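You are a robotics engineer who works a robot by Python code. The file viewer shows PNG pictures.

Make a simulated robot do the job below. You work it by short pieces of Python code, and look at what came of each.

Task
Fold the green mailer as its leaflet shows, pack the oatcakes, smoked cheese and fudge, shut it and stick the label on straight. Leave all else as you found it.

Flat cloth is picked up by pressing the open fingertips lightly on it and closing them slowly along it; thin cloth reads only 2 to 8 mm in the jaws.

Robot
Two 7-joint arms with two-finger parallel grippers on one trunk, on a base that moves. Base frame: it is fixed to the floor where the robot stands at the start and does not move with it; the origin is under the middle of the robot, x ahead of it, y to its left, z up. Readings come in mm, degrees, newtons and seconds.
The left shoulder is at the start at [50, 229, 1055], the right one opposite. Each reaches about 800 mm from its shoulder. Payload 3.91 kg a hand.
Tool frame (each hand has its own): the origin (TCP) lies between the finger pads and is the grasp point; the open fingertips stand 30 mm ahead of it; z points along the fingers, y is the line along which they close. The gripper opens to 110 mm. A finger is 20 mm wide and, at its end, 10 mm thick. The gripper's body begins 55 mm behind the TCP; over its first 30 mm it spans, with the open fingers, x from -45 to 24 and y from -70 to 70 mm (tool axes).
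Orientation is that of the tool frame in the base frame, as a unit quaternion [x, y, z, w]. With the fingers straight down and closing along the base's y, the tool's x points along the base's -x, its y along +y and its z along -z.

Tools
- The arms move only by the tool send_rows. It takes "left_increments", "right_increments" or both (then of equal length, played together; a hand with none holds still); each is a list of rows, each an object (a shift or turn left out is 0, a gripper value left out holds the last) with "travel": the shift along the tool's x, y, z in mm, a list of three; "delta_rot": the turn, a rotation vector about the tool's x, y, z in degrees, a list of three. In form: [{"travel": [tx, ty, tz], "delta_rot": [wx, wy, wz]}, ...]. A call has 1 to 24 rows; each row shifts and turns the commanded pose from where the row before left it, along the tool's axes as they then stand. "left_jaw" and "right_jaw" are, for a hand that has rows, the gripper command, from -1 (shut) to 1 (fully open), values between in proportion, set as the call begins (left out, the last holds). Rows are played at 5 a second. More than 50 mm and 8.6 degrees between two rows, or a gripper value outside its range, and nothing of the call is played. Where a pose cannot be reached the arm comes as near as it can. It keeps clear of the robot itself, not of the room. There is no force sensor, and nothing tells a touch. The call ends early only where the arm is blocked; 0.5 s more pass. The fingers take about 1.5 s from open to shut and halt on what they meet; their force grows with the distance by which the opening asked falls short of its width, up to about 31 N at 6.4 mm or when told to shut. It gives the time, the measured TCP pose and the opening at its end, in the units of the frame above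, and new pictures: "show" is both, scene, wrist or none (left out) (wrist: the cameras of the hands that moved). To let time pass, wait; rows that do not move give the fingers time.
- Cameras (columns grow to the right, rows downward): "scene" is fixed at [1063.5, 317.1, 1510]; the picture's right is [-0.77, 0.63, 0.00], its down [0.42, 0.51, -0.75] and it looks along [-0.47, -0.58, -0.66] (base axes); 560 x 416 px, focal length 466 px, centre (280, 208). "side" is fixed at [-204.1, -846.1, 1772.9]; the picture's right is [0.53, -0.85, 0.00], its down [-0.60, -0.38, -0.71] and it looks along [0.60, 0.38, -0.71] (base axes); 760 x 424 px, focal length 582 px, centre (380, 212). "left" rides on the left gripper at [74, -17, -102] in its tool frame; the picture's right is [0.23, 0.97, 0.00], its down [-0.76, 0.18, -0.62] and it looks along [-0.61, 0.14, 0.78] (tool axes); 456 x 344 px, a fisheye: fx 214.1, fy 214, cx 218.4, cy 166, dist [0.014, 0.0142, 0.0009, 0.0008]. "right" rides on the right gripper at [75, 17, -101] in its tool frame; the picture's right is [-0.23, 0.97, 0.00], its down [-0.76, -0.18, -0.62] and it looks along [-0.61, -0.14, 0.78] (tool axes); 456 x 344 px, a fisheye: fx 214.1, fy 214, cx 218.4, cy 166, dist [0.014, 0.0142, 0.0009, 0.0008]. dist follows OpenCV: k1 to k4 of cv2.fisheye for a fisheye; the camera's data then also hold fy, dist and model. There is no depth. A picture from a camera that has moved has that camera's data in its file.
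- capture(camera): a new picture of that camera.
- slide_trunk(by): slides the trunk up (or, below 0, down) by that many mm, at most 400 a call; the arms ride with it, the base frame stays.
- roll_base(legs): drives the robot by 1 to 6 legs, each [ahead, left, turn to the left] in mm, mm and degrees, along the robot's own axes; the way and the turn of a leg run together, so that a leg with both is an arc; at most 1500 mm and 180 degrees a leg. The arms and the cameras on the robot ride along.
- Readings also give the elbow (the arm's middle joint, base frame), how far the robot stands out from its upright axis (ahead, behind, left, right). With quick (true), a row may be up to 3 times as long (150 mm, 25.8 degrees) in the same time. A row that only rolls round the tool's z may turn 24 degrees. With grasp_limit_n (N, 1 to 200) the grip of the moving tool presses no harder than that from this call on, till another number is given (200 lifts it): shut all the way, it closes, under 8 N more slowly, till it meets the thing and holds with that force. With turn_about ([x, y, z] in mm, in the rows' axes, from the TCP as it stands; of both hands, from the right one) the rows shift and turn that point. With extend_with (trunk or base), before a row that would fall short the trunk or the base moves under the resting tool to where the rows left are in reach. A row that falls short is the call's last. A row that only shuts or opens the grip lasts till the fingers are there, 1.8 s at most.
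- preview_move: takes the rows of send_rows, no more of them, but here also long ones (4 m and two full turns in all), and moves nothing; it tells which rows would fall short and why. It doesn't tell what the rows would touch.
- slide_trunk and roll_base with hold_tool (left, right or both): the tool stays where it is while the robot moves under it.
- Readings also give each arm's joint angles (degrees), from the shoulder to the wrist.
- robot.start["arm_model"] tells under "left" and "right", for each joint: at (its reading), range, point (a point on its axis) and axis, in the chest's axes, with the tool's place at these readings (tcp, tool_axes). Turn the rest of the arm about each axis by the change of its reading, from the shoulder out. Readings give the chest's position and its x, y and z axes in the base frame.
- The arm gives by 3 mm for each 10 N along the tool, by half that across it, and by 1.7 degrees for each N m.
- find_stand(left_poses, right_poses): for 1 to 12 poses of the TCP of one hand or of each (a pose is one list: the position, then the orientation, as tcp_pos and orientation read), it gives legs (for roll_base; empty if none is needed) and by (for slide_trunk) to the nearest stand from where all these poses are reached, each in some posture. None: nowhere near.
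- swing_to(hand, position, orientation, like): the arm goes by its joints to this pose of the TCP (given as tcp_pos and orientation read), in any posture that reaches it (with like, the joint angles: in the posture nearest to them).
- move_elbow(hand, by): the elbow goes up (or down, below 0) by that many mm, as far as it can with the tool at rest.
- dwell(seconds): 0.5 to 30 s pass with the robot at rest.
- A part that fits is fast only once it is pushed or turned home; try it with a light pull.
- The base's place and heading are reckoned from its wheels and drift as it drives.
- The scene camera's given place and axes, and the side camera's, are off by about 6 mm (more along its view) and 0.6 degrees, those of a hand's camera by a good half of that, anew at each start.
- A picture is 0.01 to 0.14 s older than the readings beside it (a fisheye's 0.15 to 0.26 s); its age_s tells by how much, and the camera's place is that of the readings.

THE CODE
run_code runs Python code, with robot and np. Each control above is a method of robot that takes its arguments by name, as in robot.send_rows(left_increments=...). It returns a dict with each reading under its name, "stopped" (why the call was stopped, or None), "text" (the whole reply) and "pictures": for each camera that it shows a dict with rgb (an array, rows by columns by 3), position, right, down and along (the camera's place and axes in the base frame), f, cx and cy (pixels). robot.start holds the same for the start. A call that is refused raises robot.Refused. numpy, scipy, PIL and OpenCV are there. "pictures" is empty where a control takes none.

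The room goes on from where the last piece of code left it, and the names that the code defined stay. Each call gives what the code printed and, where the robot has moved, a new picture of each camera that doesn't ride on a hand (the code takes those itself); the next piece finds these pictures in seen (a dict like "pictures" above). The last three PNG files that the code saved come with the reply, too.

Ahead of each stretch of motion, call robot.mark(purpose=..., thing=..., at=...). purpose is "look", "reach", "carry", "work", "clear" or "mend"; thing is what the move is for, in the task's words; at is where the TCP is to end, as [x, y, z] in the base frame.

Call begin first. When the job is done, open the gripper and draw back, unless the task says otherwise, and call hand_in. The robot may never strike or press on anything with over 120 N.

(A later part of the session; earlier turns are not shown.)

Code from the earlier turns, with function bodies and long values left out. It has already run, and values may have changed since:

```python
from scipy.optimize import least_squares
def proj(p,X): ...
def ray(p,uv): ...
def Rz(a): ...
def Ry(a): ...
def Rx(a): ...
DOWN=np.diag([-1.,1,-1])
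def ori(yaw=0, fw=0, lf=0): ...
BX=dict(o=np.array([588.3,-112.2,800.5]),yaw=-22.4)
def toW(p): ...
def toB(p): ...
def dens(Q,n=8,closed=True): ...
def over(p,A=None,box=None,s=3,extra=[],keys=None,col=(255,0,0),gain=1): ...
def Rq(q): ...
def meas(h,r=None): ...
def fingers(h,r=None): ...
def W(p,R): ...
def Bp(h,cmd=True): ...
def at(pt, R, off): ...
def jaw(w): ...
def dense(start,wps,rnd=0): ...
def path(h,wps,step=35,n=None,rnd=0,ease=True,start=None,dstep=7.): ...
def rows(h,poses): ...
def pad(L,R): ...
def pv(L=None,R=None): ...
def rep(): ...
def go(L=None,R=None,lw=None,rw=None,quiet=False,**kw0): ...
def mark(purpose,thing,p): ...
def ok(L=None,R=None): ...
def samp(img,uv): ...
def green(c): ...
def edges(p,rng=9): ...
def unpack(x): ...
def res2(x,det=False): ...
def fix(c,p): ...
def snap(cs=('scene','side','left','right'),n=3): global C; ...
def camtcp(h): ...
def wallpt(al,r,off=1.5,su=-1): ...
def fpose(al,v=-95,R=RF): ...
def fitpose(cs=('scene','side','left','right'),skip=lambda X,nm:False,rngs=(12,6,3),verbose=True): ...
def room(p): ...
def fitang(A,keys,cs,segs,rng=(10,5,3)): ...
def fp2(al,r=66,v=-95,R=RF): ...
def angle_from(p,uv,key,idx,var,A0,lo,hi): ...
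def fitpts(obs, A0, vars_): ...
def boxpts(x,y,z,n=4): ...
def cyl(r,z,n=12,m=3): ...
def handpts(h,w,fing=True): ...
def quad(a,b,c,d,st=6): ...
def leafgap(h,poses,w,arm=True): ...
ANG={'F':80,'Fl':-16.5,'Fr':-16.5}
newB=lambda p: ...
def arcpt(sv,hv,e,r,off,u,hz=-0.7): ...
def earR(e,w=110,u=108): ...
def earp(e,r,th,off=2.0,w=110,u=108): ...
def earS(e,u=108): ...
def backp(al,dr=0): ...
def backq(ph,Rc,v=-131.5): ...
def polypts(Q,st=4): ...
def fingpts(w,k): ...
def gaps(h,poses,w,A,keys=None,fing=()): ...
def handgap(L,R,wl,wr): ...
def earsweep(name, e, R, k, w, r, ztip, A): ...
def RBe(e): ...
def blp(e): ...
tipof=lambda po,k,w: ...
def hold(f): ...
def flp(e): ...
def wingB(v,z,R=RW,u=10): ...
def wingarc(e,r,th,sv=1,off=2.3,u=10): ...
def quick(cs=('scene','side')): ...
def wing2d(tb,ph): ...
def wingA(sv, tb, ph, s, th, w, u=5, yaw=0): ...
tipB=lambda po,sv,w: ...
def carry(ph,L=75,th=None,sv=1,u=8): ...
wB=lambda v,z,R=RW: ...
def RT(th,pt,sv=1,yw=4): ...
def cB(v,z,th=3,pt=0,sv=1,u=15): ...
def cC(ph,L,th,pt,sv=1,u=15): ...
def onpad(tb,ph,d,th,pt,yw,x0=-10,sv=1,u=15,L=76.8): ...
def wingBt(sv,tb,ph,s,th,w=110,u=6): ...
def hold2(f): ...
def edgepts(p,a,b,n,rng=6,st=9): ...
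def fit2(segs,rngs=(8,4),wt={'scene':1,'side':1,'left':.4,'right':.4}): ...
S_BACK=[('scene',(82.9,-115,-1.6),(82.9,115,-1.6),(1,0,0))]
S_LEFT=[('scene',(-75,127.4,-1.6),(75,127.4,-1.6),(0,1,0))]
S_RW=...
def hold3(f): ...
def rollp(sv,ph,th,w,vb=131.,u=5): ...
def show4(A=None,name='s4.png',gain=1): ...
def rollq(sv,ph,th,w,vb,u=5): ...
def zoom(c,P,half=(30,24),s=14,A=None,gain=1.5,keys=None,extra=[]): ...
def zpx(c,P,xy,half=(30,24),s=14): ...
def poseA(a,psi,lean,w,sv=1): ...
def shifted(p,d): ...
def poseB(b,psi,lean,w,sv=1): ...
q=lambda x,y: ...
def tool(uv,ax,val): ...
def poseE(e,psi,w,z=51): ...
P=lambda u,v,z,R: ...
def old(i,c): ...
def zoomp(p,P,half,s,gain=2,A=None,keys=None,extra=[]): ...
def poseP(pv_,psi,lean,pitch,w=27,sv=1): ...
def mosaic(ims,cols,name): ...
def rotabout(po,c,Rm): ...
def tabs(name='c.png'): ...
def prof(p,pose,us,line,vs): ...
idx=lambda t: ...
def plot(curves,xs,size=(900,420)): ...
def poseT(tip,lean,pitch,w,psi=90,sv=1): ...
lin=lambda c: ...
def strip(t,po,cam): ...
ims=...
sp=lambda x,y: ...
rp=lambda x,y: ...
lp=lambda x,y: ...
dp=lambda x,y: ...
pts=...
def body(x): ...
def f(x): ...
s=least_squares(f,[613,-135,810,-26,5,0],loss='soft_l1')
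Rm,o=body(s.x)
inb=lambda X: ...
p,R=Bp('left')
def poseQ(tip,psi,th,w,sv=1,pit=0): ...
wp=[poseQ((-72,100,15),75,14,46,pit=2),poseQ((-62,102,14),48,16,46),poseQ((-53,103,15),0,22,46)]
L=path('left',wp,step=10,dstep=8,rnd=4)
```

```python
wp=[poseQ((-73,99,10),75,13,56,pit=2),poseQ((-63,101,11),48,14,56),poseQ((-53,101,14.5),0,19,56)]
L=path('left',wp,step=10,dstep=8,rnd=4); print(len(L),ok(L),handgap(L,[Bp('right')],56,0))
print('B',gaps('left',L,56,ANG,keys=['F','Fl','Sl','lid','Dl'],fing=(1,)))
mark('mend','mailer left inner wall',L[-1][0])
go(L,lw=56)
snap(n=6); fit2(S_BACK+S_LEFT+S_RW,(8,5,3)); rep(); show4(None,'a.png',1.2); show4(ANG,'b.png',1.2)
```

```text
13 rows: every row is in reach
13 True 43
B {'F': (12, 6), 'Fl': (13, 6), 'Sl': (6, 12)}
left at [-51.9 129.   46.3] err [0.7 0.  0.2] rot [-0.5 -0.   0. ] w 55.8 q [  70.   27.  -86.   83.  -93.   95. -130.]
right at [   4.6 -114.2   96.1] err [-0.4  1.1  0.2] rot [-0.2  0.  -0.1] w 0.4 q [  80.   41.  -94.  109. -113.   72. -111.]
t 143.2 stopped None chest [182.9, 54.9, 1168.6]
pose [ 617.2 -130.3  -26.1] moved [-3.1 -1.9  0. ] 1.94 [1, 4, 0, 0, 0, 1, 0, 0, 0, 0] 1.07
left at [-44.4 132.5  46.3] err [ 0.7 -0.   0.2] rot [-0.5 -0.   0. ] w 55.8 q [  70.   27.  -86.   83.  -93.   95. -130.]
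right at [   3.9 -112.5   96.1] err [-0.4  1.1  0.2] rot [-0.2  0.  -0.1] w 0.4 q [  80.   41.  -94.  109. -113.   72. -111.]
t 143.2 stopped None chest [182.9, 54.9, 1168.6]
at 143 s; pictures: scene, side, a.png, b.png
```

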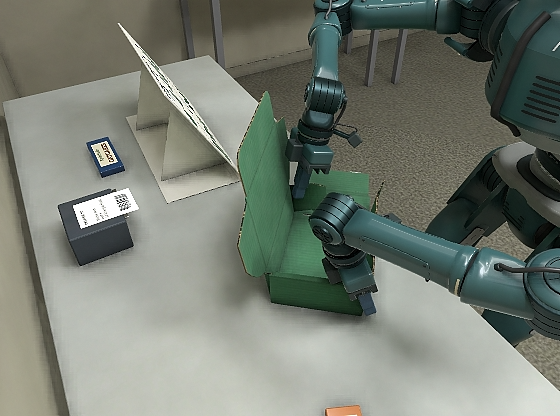

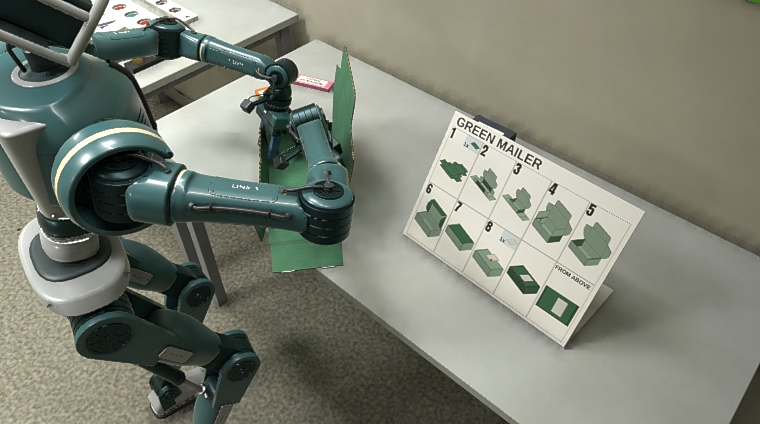

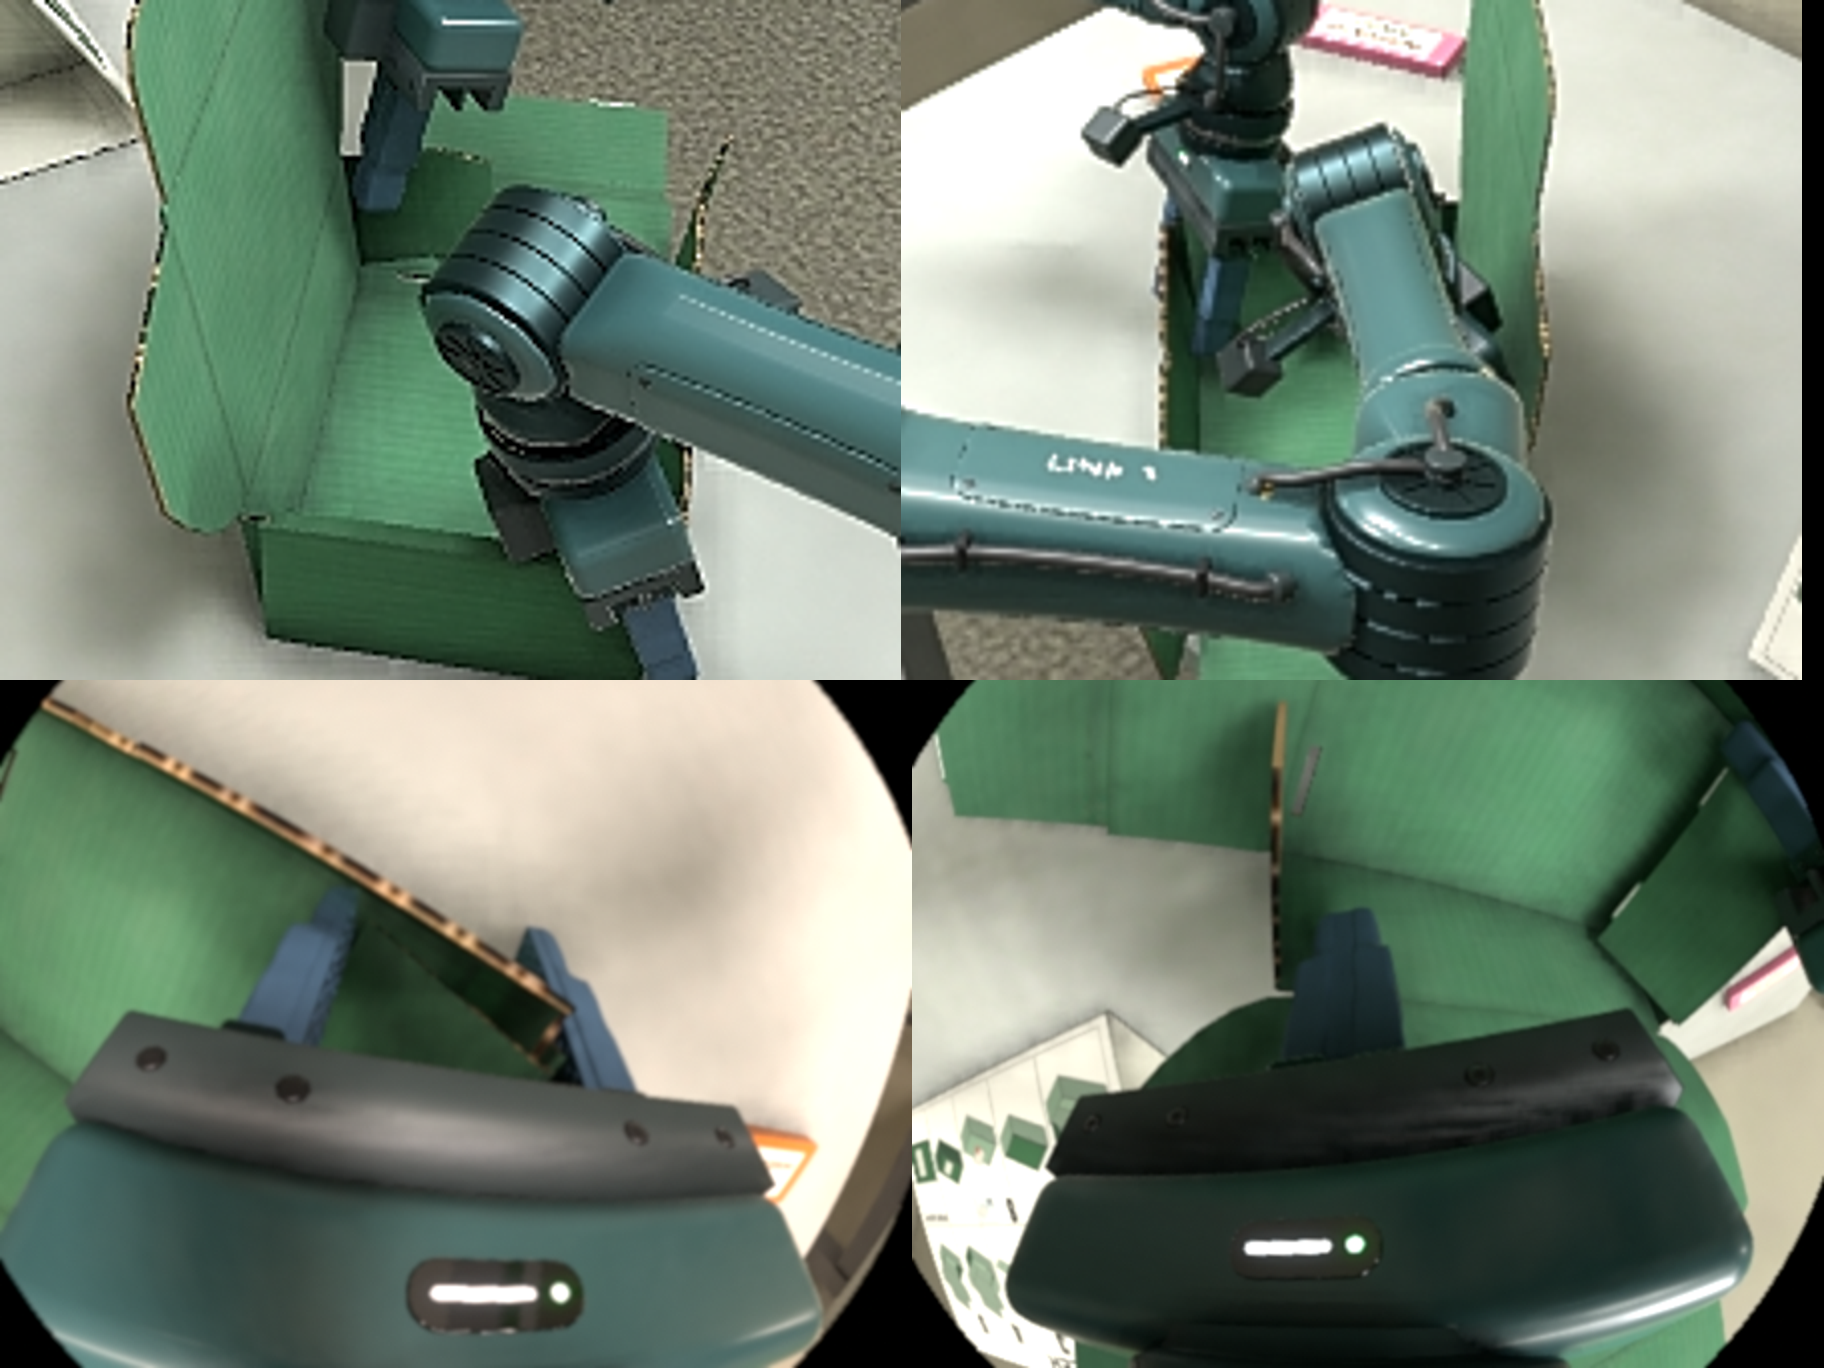

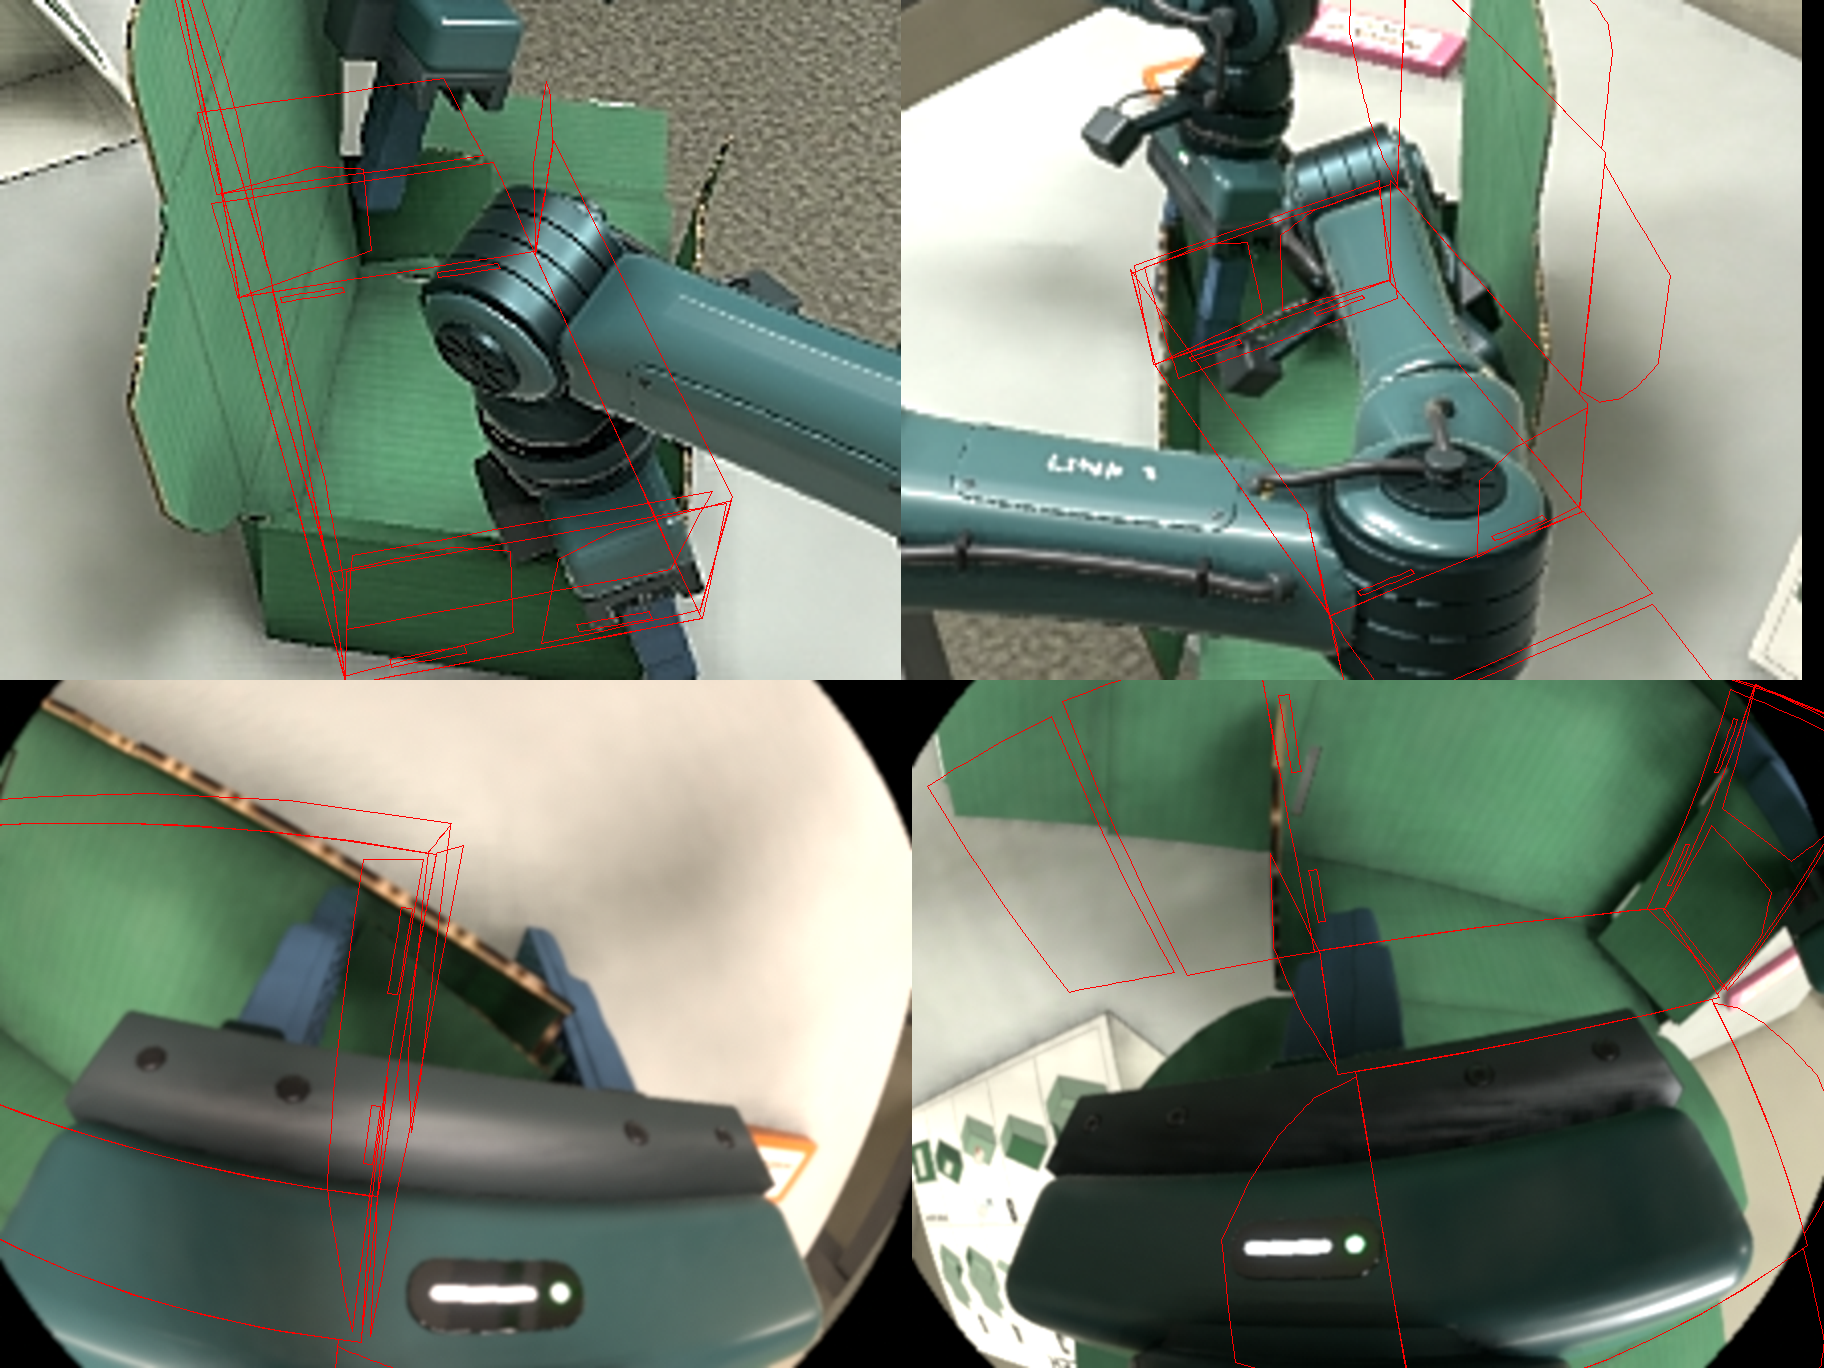

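```python
rp2=lambda x,y:np.array([(x-912)/2,(y-680)/2]); lp2=lambda x,y:np.array([x/2,(y-680)/2])
pts=[('scene',(271.5,304.5),(82,127.4,-2.8)),('side',(271.5,272),(-75.5,-288,0)),('side',(343,267),(75.5,-288,0)),('right',rp2(955,815),(75.5,-288,0)),('right',rp2(1108,834),(82,-204.5,0)),('right',rp2(1307,780),(43,-119,0)),('scene',(369.5,175.5),(-75.5,-288,0))]
def fitp(pts,x0,free=(0,1,3)):
    x0=np.array(x0,float)
    def f(y):
        x=x0.copy(); x[list(free)]=y; Rm,o=body(x); return np.concatenate([(proj(C[c],Rm@np.array(P_,float)+o)-uv)*(0.5 if c in('right','left') else 1) for c,uv,P_ in pts])
    s=least_squares(f,x0[list(free)],loss='soft_l1'); x=x0.copy(); x[list(free)]=s.x; print(x,s.fun); return x
x=fitp(pts,[600,-130,802.3,-58,0,0]); BX['o']=x[:3]; BX['yaw']=x[3]
fit2(S_BACK+S_LEFT+S_RW,(4,3)); rep()
ANG.update({'B':82,'F':83,'Il':155,'Sl':88,'Br':85}); show4(ANG,'b.png',1.3)
print([toB(f_) for f_ in fingers('left')],[toB(f_) for f_ in fingers('right')])
```

```text
[ 609.1 -113.9  802.3  -49.     0.     0. ] [-0.2  0.3  0.4  0.2 -0.2 -2.5 -0.6 -0.2 -0.1 -0.3  0.   0.1  0.  -0.7]
pose [ 609.2 -118.2  -49.5] moved [ 3.3 -2.8  0. ] -0.51 [1, 13, 6, 0, 4, 7, 7, 5, 0, 0] 0.25
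left at [-79.1 102.1  46.3] err [0.7 0.3 0.2] rot [-0.4 -0.2  0. ] w 55.8 q [  70.   27.  -86.   83.  -93.   95. -130.]
right at [  62.9 -103.4   96.1] err [-0.8  0.9  0.2] rot [-0.1 -0.  -0.1] w 0.4 q [  80.   41.  -94.  109. -113.   72. -111.]
t 143.2 stopped None chest [182.9, 54.9, 1168.6]
[array([[-57. ,  80.8,  52.7],
       [-69. ,  75.8,  14.9],
       [-86.6,  68.9,  21.4],
       [-74.7,  73.9,  59.2]]), array([[ -77.6,  132.7,   52.3],
       [ -89.6,  127.7,   14.5],
       [-107.2,  120.7,   21. ],
       [ -95.2,  125.8,   58.8]])] [array([[  69.5, -100.7,  108.3],
       [  76.6,  -92.5,   69.8],
       [  59.9, -102.2,   64.6],
       [  52.8, -110.4,  103.1]]), array([[  69.3, -100.4,  108.3],
       [  76.4,  -92.2,   69.8],
       [  59.7, -101.9,   64.7],
       [  52.6, -110.1,  103.2]])]
at 143 s; pictures: b.png
```

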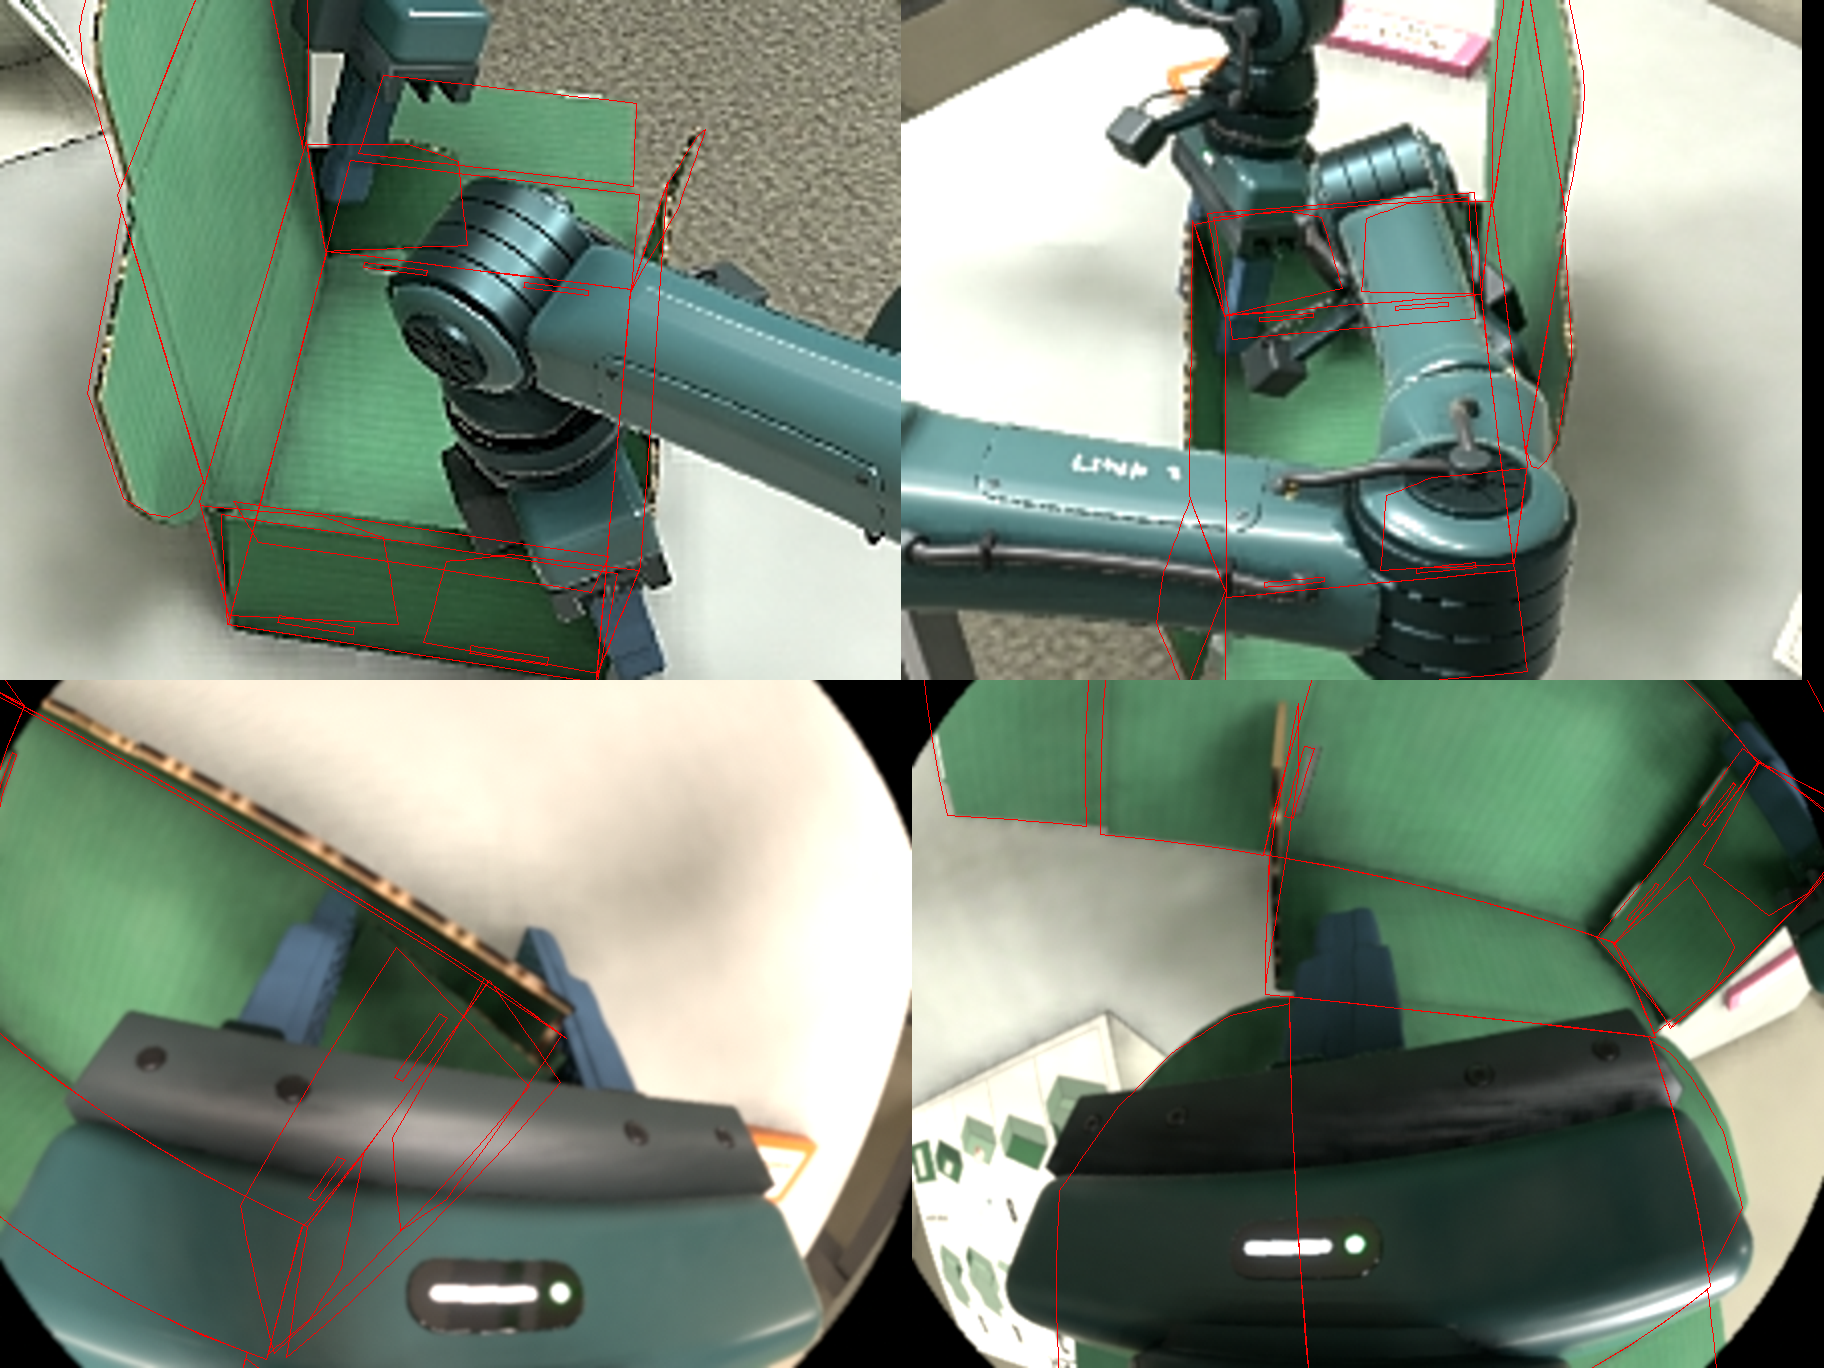

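```python
pr,Rr0=Bp('right'); Rp=ori(25,8,3)
RP=at((15,-72,-8.5),Rp,(-8,0,30)); RW=[at((40,-86,45),ori(30,12,4),(-8,0,30)),at((15,-72,6),Rp,(-8,0,30))]
Rr=path('right',RW,step=28,rnd=10)+[at((15,-72,-2),Rp,(-8,0,30)),RP]
TL=poseQ((-50,76,14.5),0,19,56)
L=[Bp('left')]*len(Rr)+path('left',[poseQ((-60,77,14.5),8,19,56),TL],step=8,dstep=6,rnd=3)
Rr=Rr+[RP]*(len(L)-len(Rr))
print(len(L),ok(L,Rr),handgap(L,Rr,56,0),gaps('right',Rr[1:],0,ANG,keys=['F','Br','B','lid','Dr','Il']),gaps('left',L,56,ANG,keys=['lid','Dl']),TL[0])
mark('mend','mailer (pin its floor, square the left hand)',TL[0])
go(L,Rr)
snap(n=5); fit2(S_BACK+S_LEFT+S_RW,(8,5,3)); rep(); ANG['Il']=148; show4(ANG,'b.png',1.3)
```

```text
13 rows: every row is in reach
13 True 54 {'F': (20, 5), 'Br': (2, 5)} {} [-49.7 104.   46.1]
left at [-50.4 104.6  46.8] err [-0.7  0.6  0.7] rot [-0.4 -0.1 -0.1] w 55.8 q [  72.   19.  -89.   73.  -96.   98. -153.]
right at [  3.5 -74.2  32.4] err [-0.1  2.7 12.4] rot [ 0.5 -0.2  0. ] w 0.4 q [  74.   28.  -98.  103. -117.   78.  -97.]
t 146.2 stopped None chest [180.7, 56.4, 1168.7]
pose [ 612.4 -120.   -51. ] moved [3.5 1.3 0. ] -1.48 [1, 13, 7, 3, 1, 7, 7, 3, 0, 0] 0.21
left at [-56.5 101.9  46.8] err [-0.7  0.6  0.7] rot [-0.4 -0.1 -0.1] w 55.8 q [  72.   19.  -89.   73.  -96.   98. -153.]
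right at [  2.  -75.5  32.4] err [-0.2  2.7 12.4] rot [ 0.5 -0.2  0. ] w 0.4 q [  74.   28.  -98.  103. -117.   78.  -97.]
t 146.2 stopped None chest [180.7, 56.4, 1168.7]
at 146 s; pictures: scene, side, b.png
```

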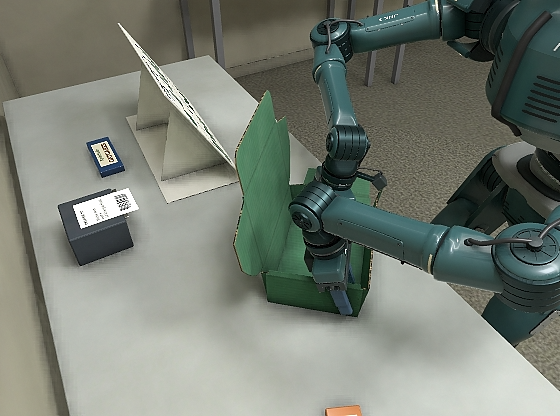

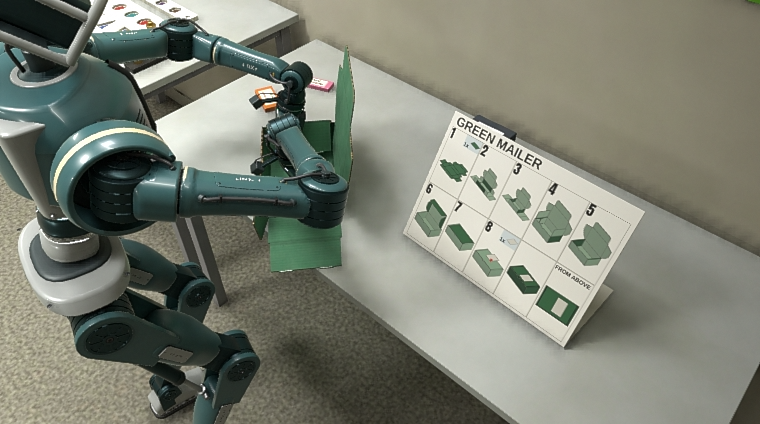

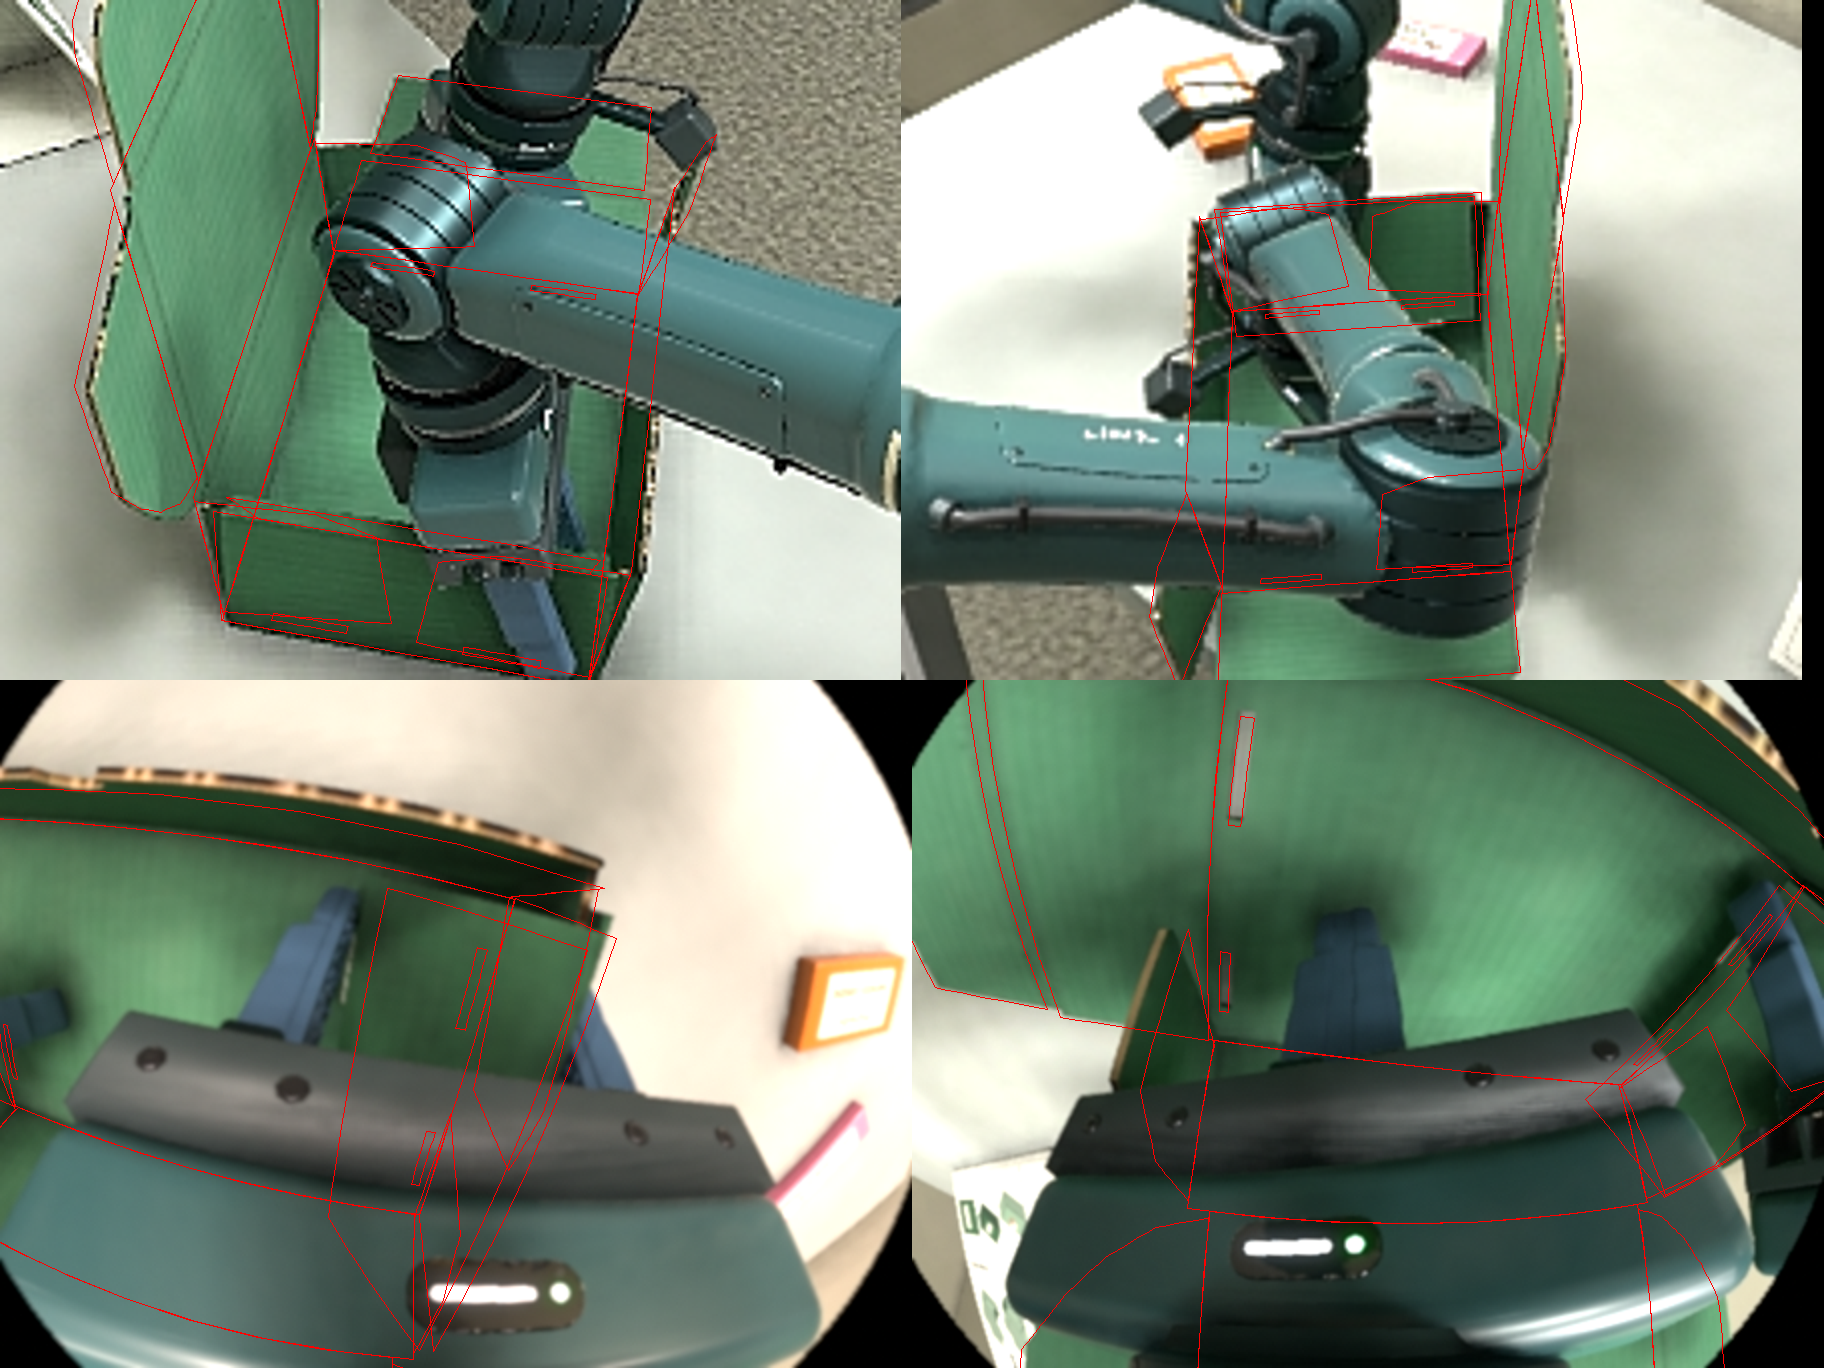

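```python
Rl=Ry(19)@DOWN; pl=Bp('left')[0]
L=[(np.array([pl[0]+1.5,v,pl[2]+dz]),Rl) for v,dz in((110,0.3),(117.5,0.6),(121,1),(121,1),(121,1))]
pr,Rq_=Bp('right')
Rr=path('right',[(pr+[0,0,20],Rq_),(np.array([5,-85,118.]),ori(10,12,0))],n=5,rnd=8)
print(L[-1][0],ok(L,Rr),gaps('right',Rr,0,ANG,keys=['F','Br','B','lid','Dr']))
mark('work','mailer left inner wall',L[-1][0])
go(L,Rr,lw=0,grasp_limit_n=18)
snap(n=5); fit2(S_BACK+S_LEFT+S_RW,(8,5,3)); rep(); ANG['Il']=178; show4(ANG,'b.png',1.3)
```

```text
5 rows: every row is in reach
[-54.3 121.   47.1] True {'Br': (12, 0)}
left at [-54.9 120.8  46.8] err [-0.6 -0.2 -0.3] rot [-0.6  0.1 -0.1] w 39.1 q [  73.   20.  -89.   72.  -96.   98. -158.]
right at [  5.  -83.8 119.3] err [0.  1.2 1.3] rot [0.1 0.2 0.2] w 0.4 q [  81.   28.  -92.  110. -110.   91.  -79.]
t 147.8 stopped None chest [182.9, 55.5, 1169.7]
pose [ 618.5 -113.1  -50.6] moved [-1.5  9.1  0. ] 0.44 [0, 12, 7, 5, 4, 7, 7, 4, 4, 7] 0.23
left at [-52.5 112.1  46.8] err [-0.6 -0.2 -0.3] rot [-0.6  0.1 -0.1] w 39.1 q [  73.   20.  -89.   72.  -96.   98. -158.]
right at [  5.8 -93.  119.3] err [0.  1.2 1.3] rot [0.1 0.2 0.2] w 0.4 q [  81.   28.  -92.  110. -110.   91.  -79.]
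t 147.8 stopped None chest [182.9, 55.5, 1169.7]
at 149 s; pictures: scene, side, b.png
```

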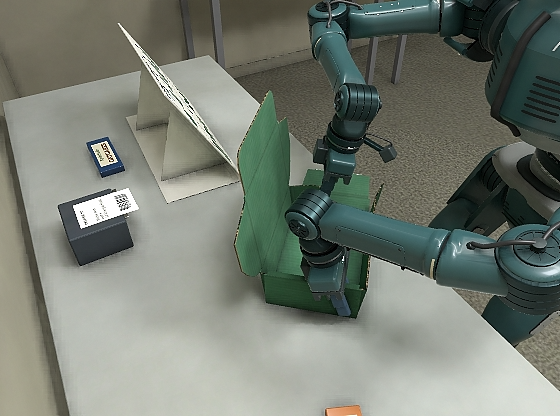

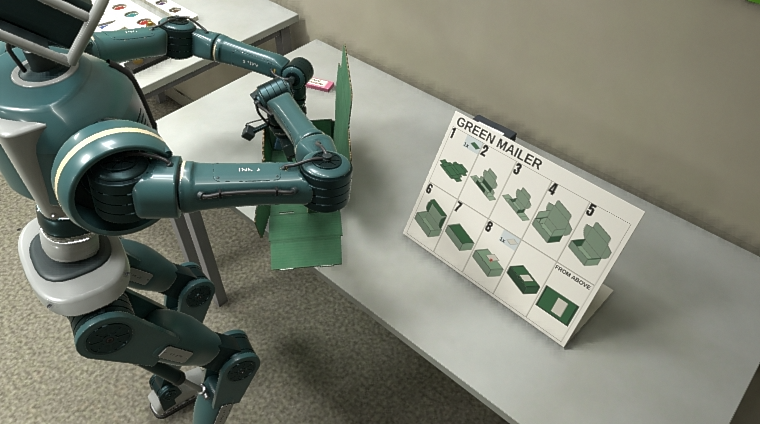

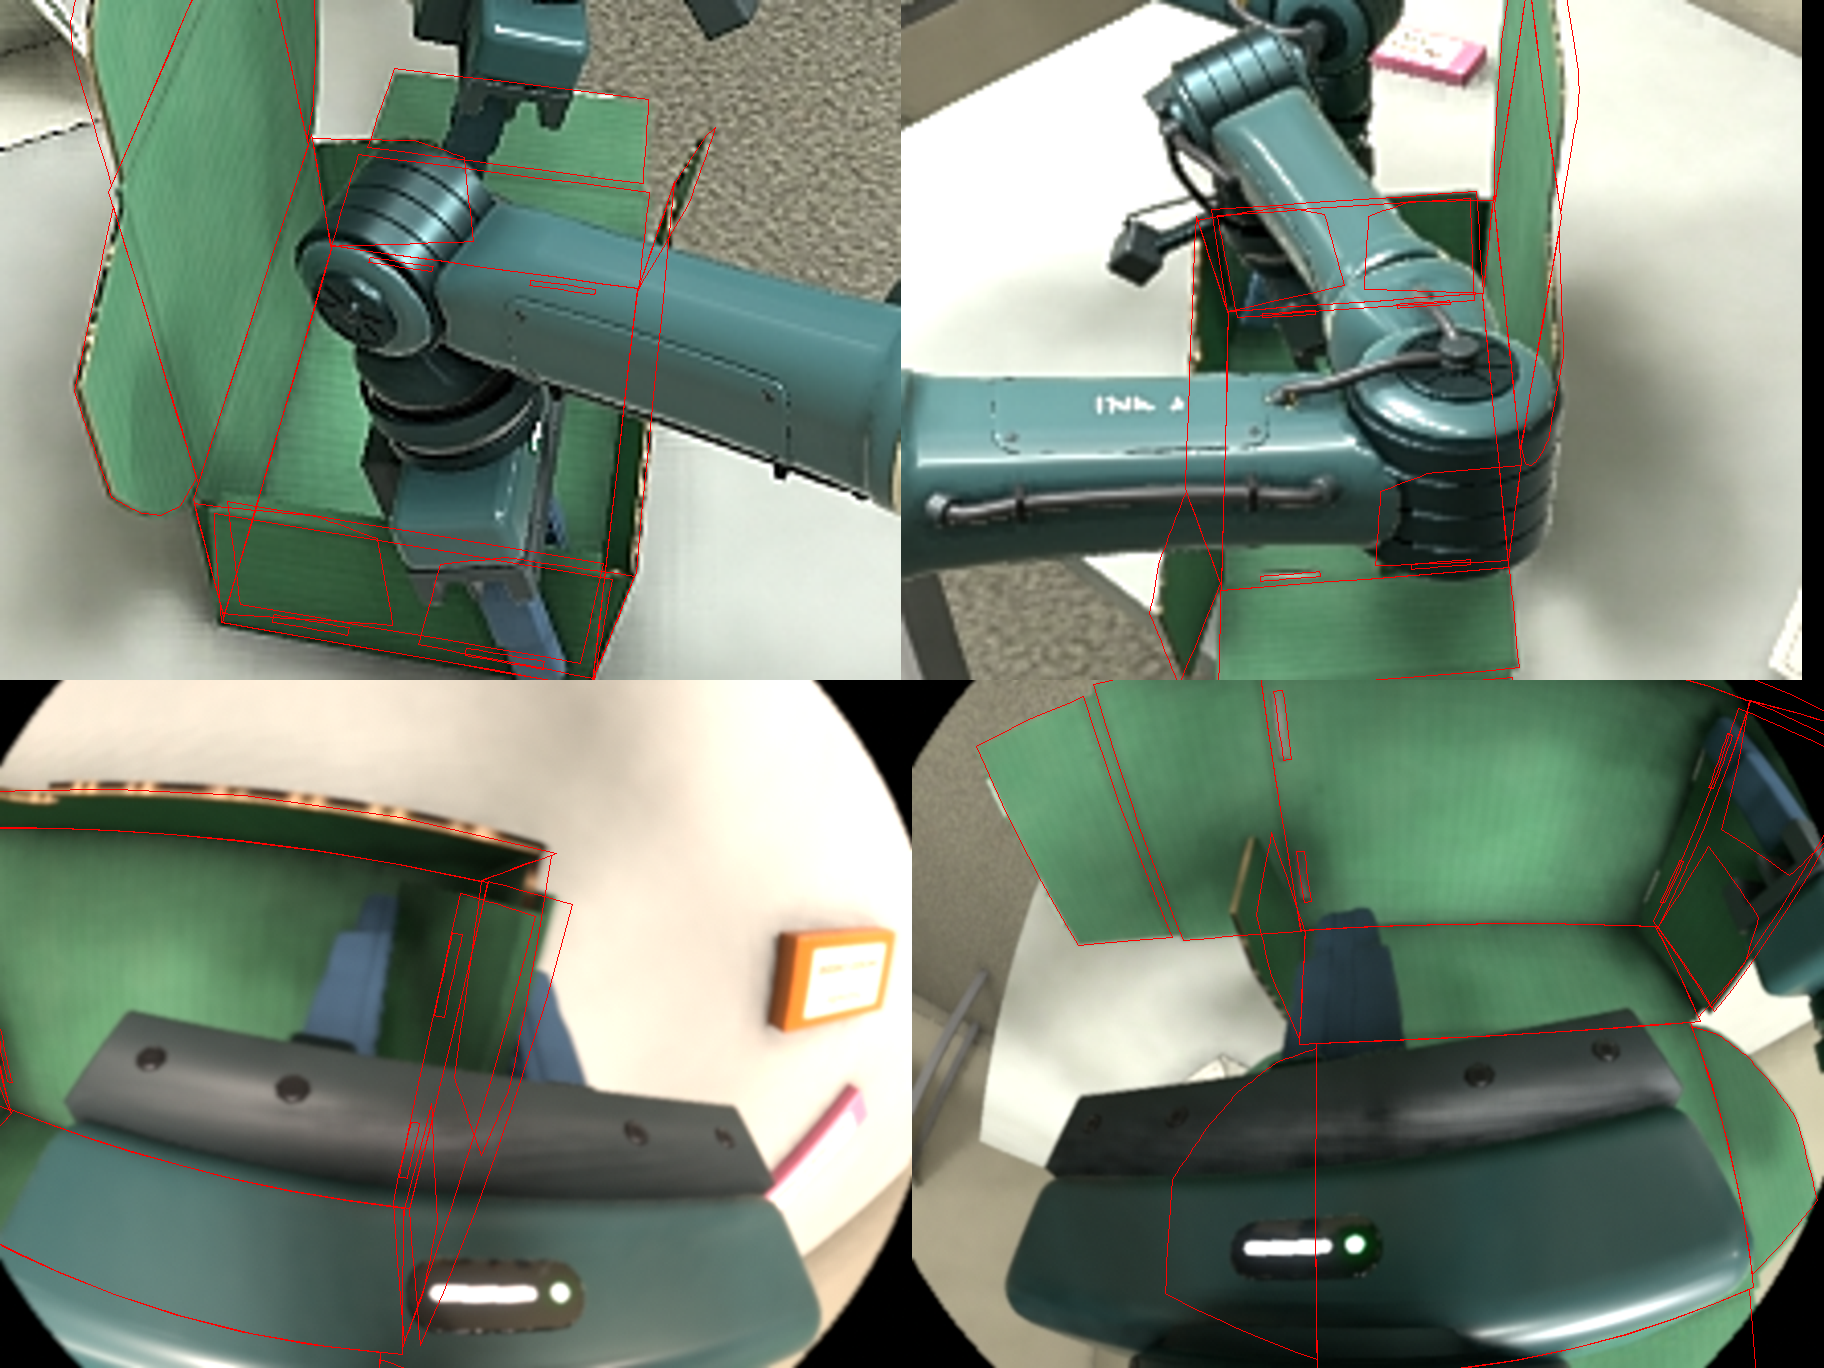

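```python
def movebox(o2,yaw2,n,Lb,Rb=None,lift=0):
    # Lb, Rb: poses in the moving box frame (one or n); gives rows in the present frame
    w=np.ones(n); w[0]=w[-1]=0.5; ts=np.cumsum(w)/w.sum(); out=[]
    for X in(Lb,Rb):
        if X is None: out.append(None); continue
        X=X if len(X)==n else X*n; rows_=[]
        for t,(p,R) in zip(ts,X):
            o=BX['o']*(1-t)+np.r_[o2,BX['o'][2]]*t; y=BX['yaw']*(1-t)+yaw2*t
            rows_.append((toB(Rz(y)@p+o+[0,0,lift*np.sin(np.pi*t)**.5 if t<0.999 else 0]),Rz(y-BX['yaw'])@R))
        out.append(rows_)
    return out
O2,Y2=(592,-58),-16.
Rb=path('right',[(np.array([12,-172,120.]),ori(0,18,0))],n=9)
L,Rr=movebox(O2,Y2,9,[Bp('left')],Rb)
print(ok(L,Rr),handgap(L,Rr,39,0),leafgap('right',Rr,0),toW(L[-1][0]),toW(Rr[-1][0]))
mark('carry','mailer',L[-1][0])
go(L,Rr)
BX['o']=np.r_[O2,802.3]; BX['yaw']=Y2
snap(n=5); fit2(S_BACK+S_LEFT+S_RW,(12,8,5,3)); rep(); ANG.update({'Il':158,'Br':76,'F':82,'B':82}); show4(ANG,'b.png',1.3)
```

```text
9 rows: every row is in reach
True 88 (193, 273) [573.1  64.2 849.4] [ 556.1 -226.6  922.3]
left at [-165.    77.2   46.8] err [ 0.8 -0.3 -0.3] rot [-0.4  0.1  0.3] w 8.7 q [  66.   41.  -85.  104.  -93.   91. -112.]
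right at [  48.8 -119.8  120.4] err [0.7 0.6 0.4] rot [-0.1  0.1 -0.2] w 0.4 q [  82.   40.  -94.  115. -116.   79. -108.]
t 152.3 stopped None chest [182.9, 55.4, 1169.7]
pose [588.3 -72.  -15.7] moved [  0.3 -14.4   0. ] 0.31 [2, 10, 6, 1, 4, 7, 7, 5, 4, 3] 0.39
left at [-51.  126.3  46.8] err [ 0.5 -0.7 -0.3] rot [-0.3  0.3  0.3] w 8.7 q [  66.   41.  -85.  104.  -93.   91. -112.]
right at [  11.7 -157.5  120.4] err [0.9 0.1 0.4] rot [-0.   0.1 -0.2] w 0.4 q [  82.   40.  -94.  115. -116.   79. -108.]
t 152.3 stopped None chest [182.9, 55.4, 1169.7]
at 152 s; pictures: scene, side, b.png
```

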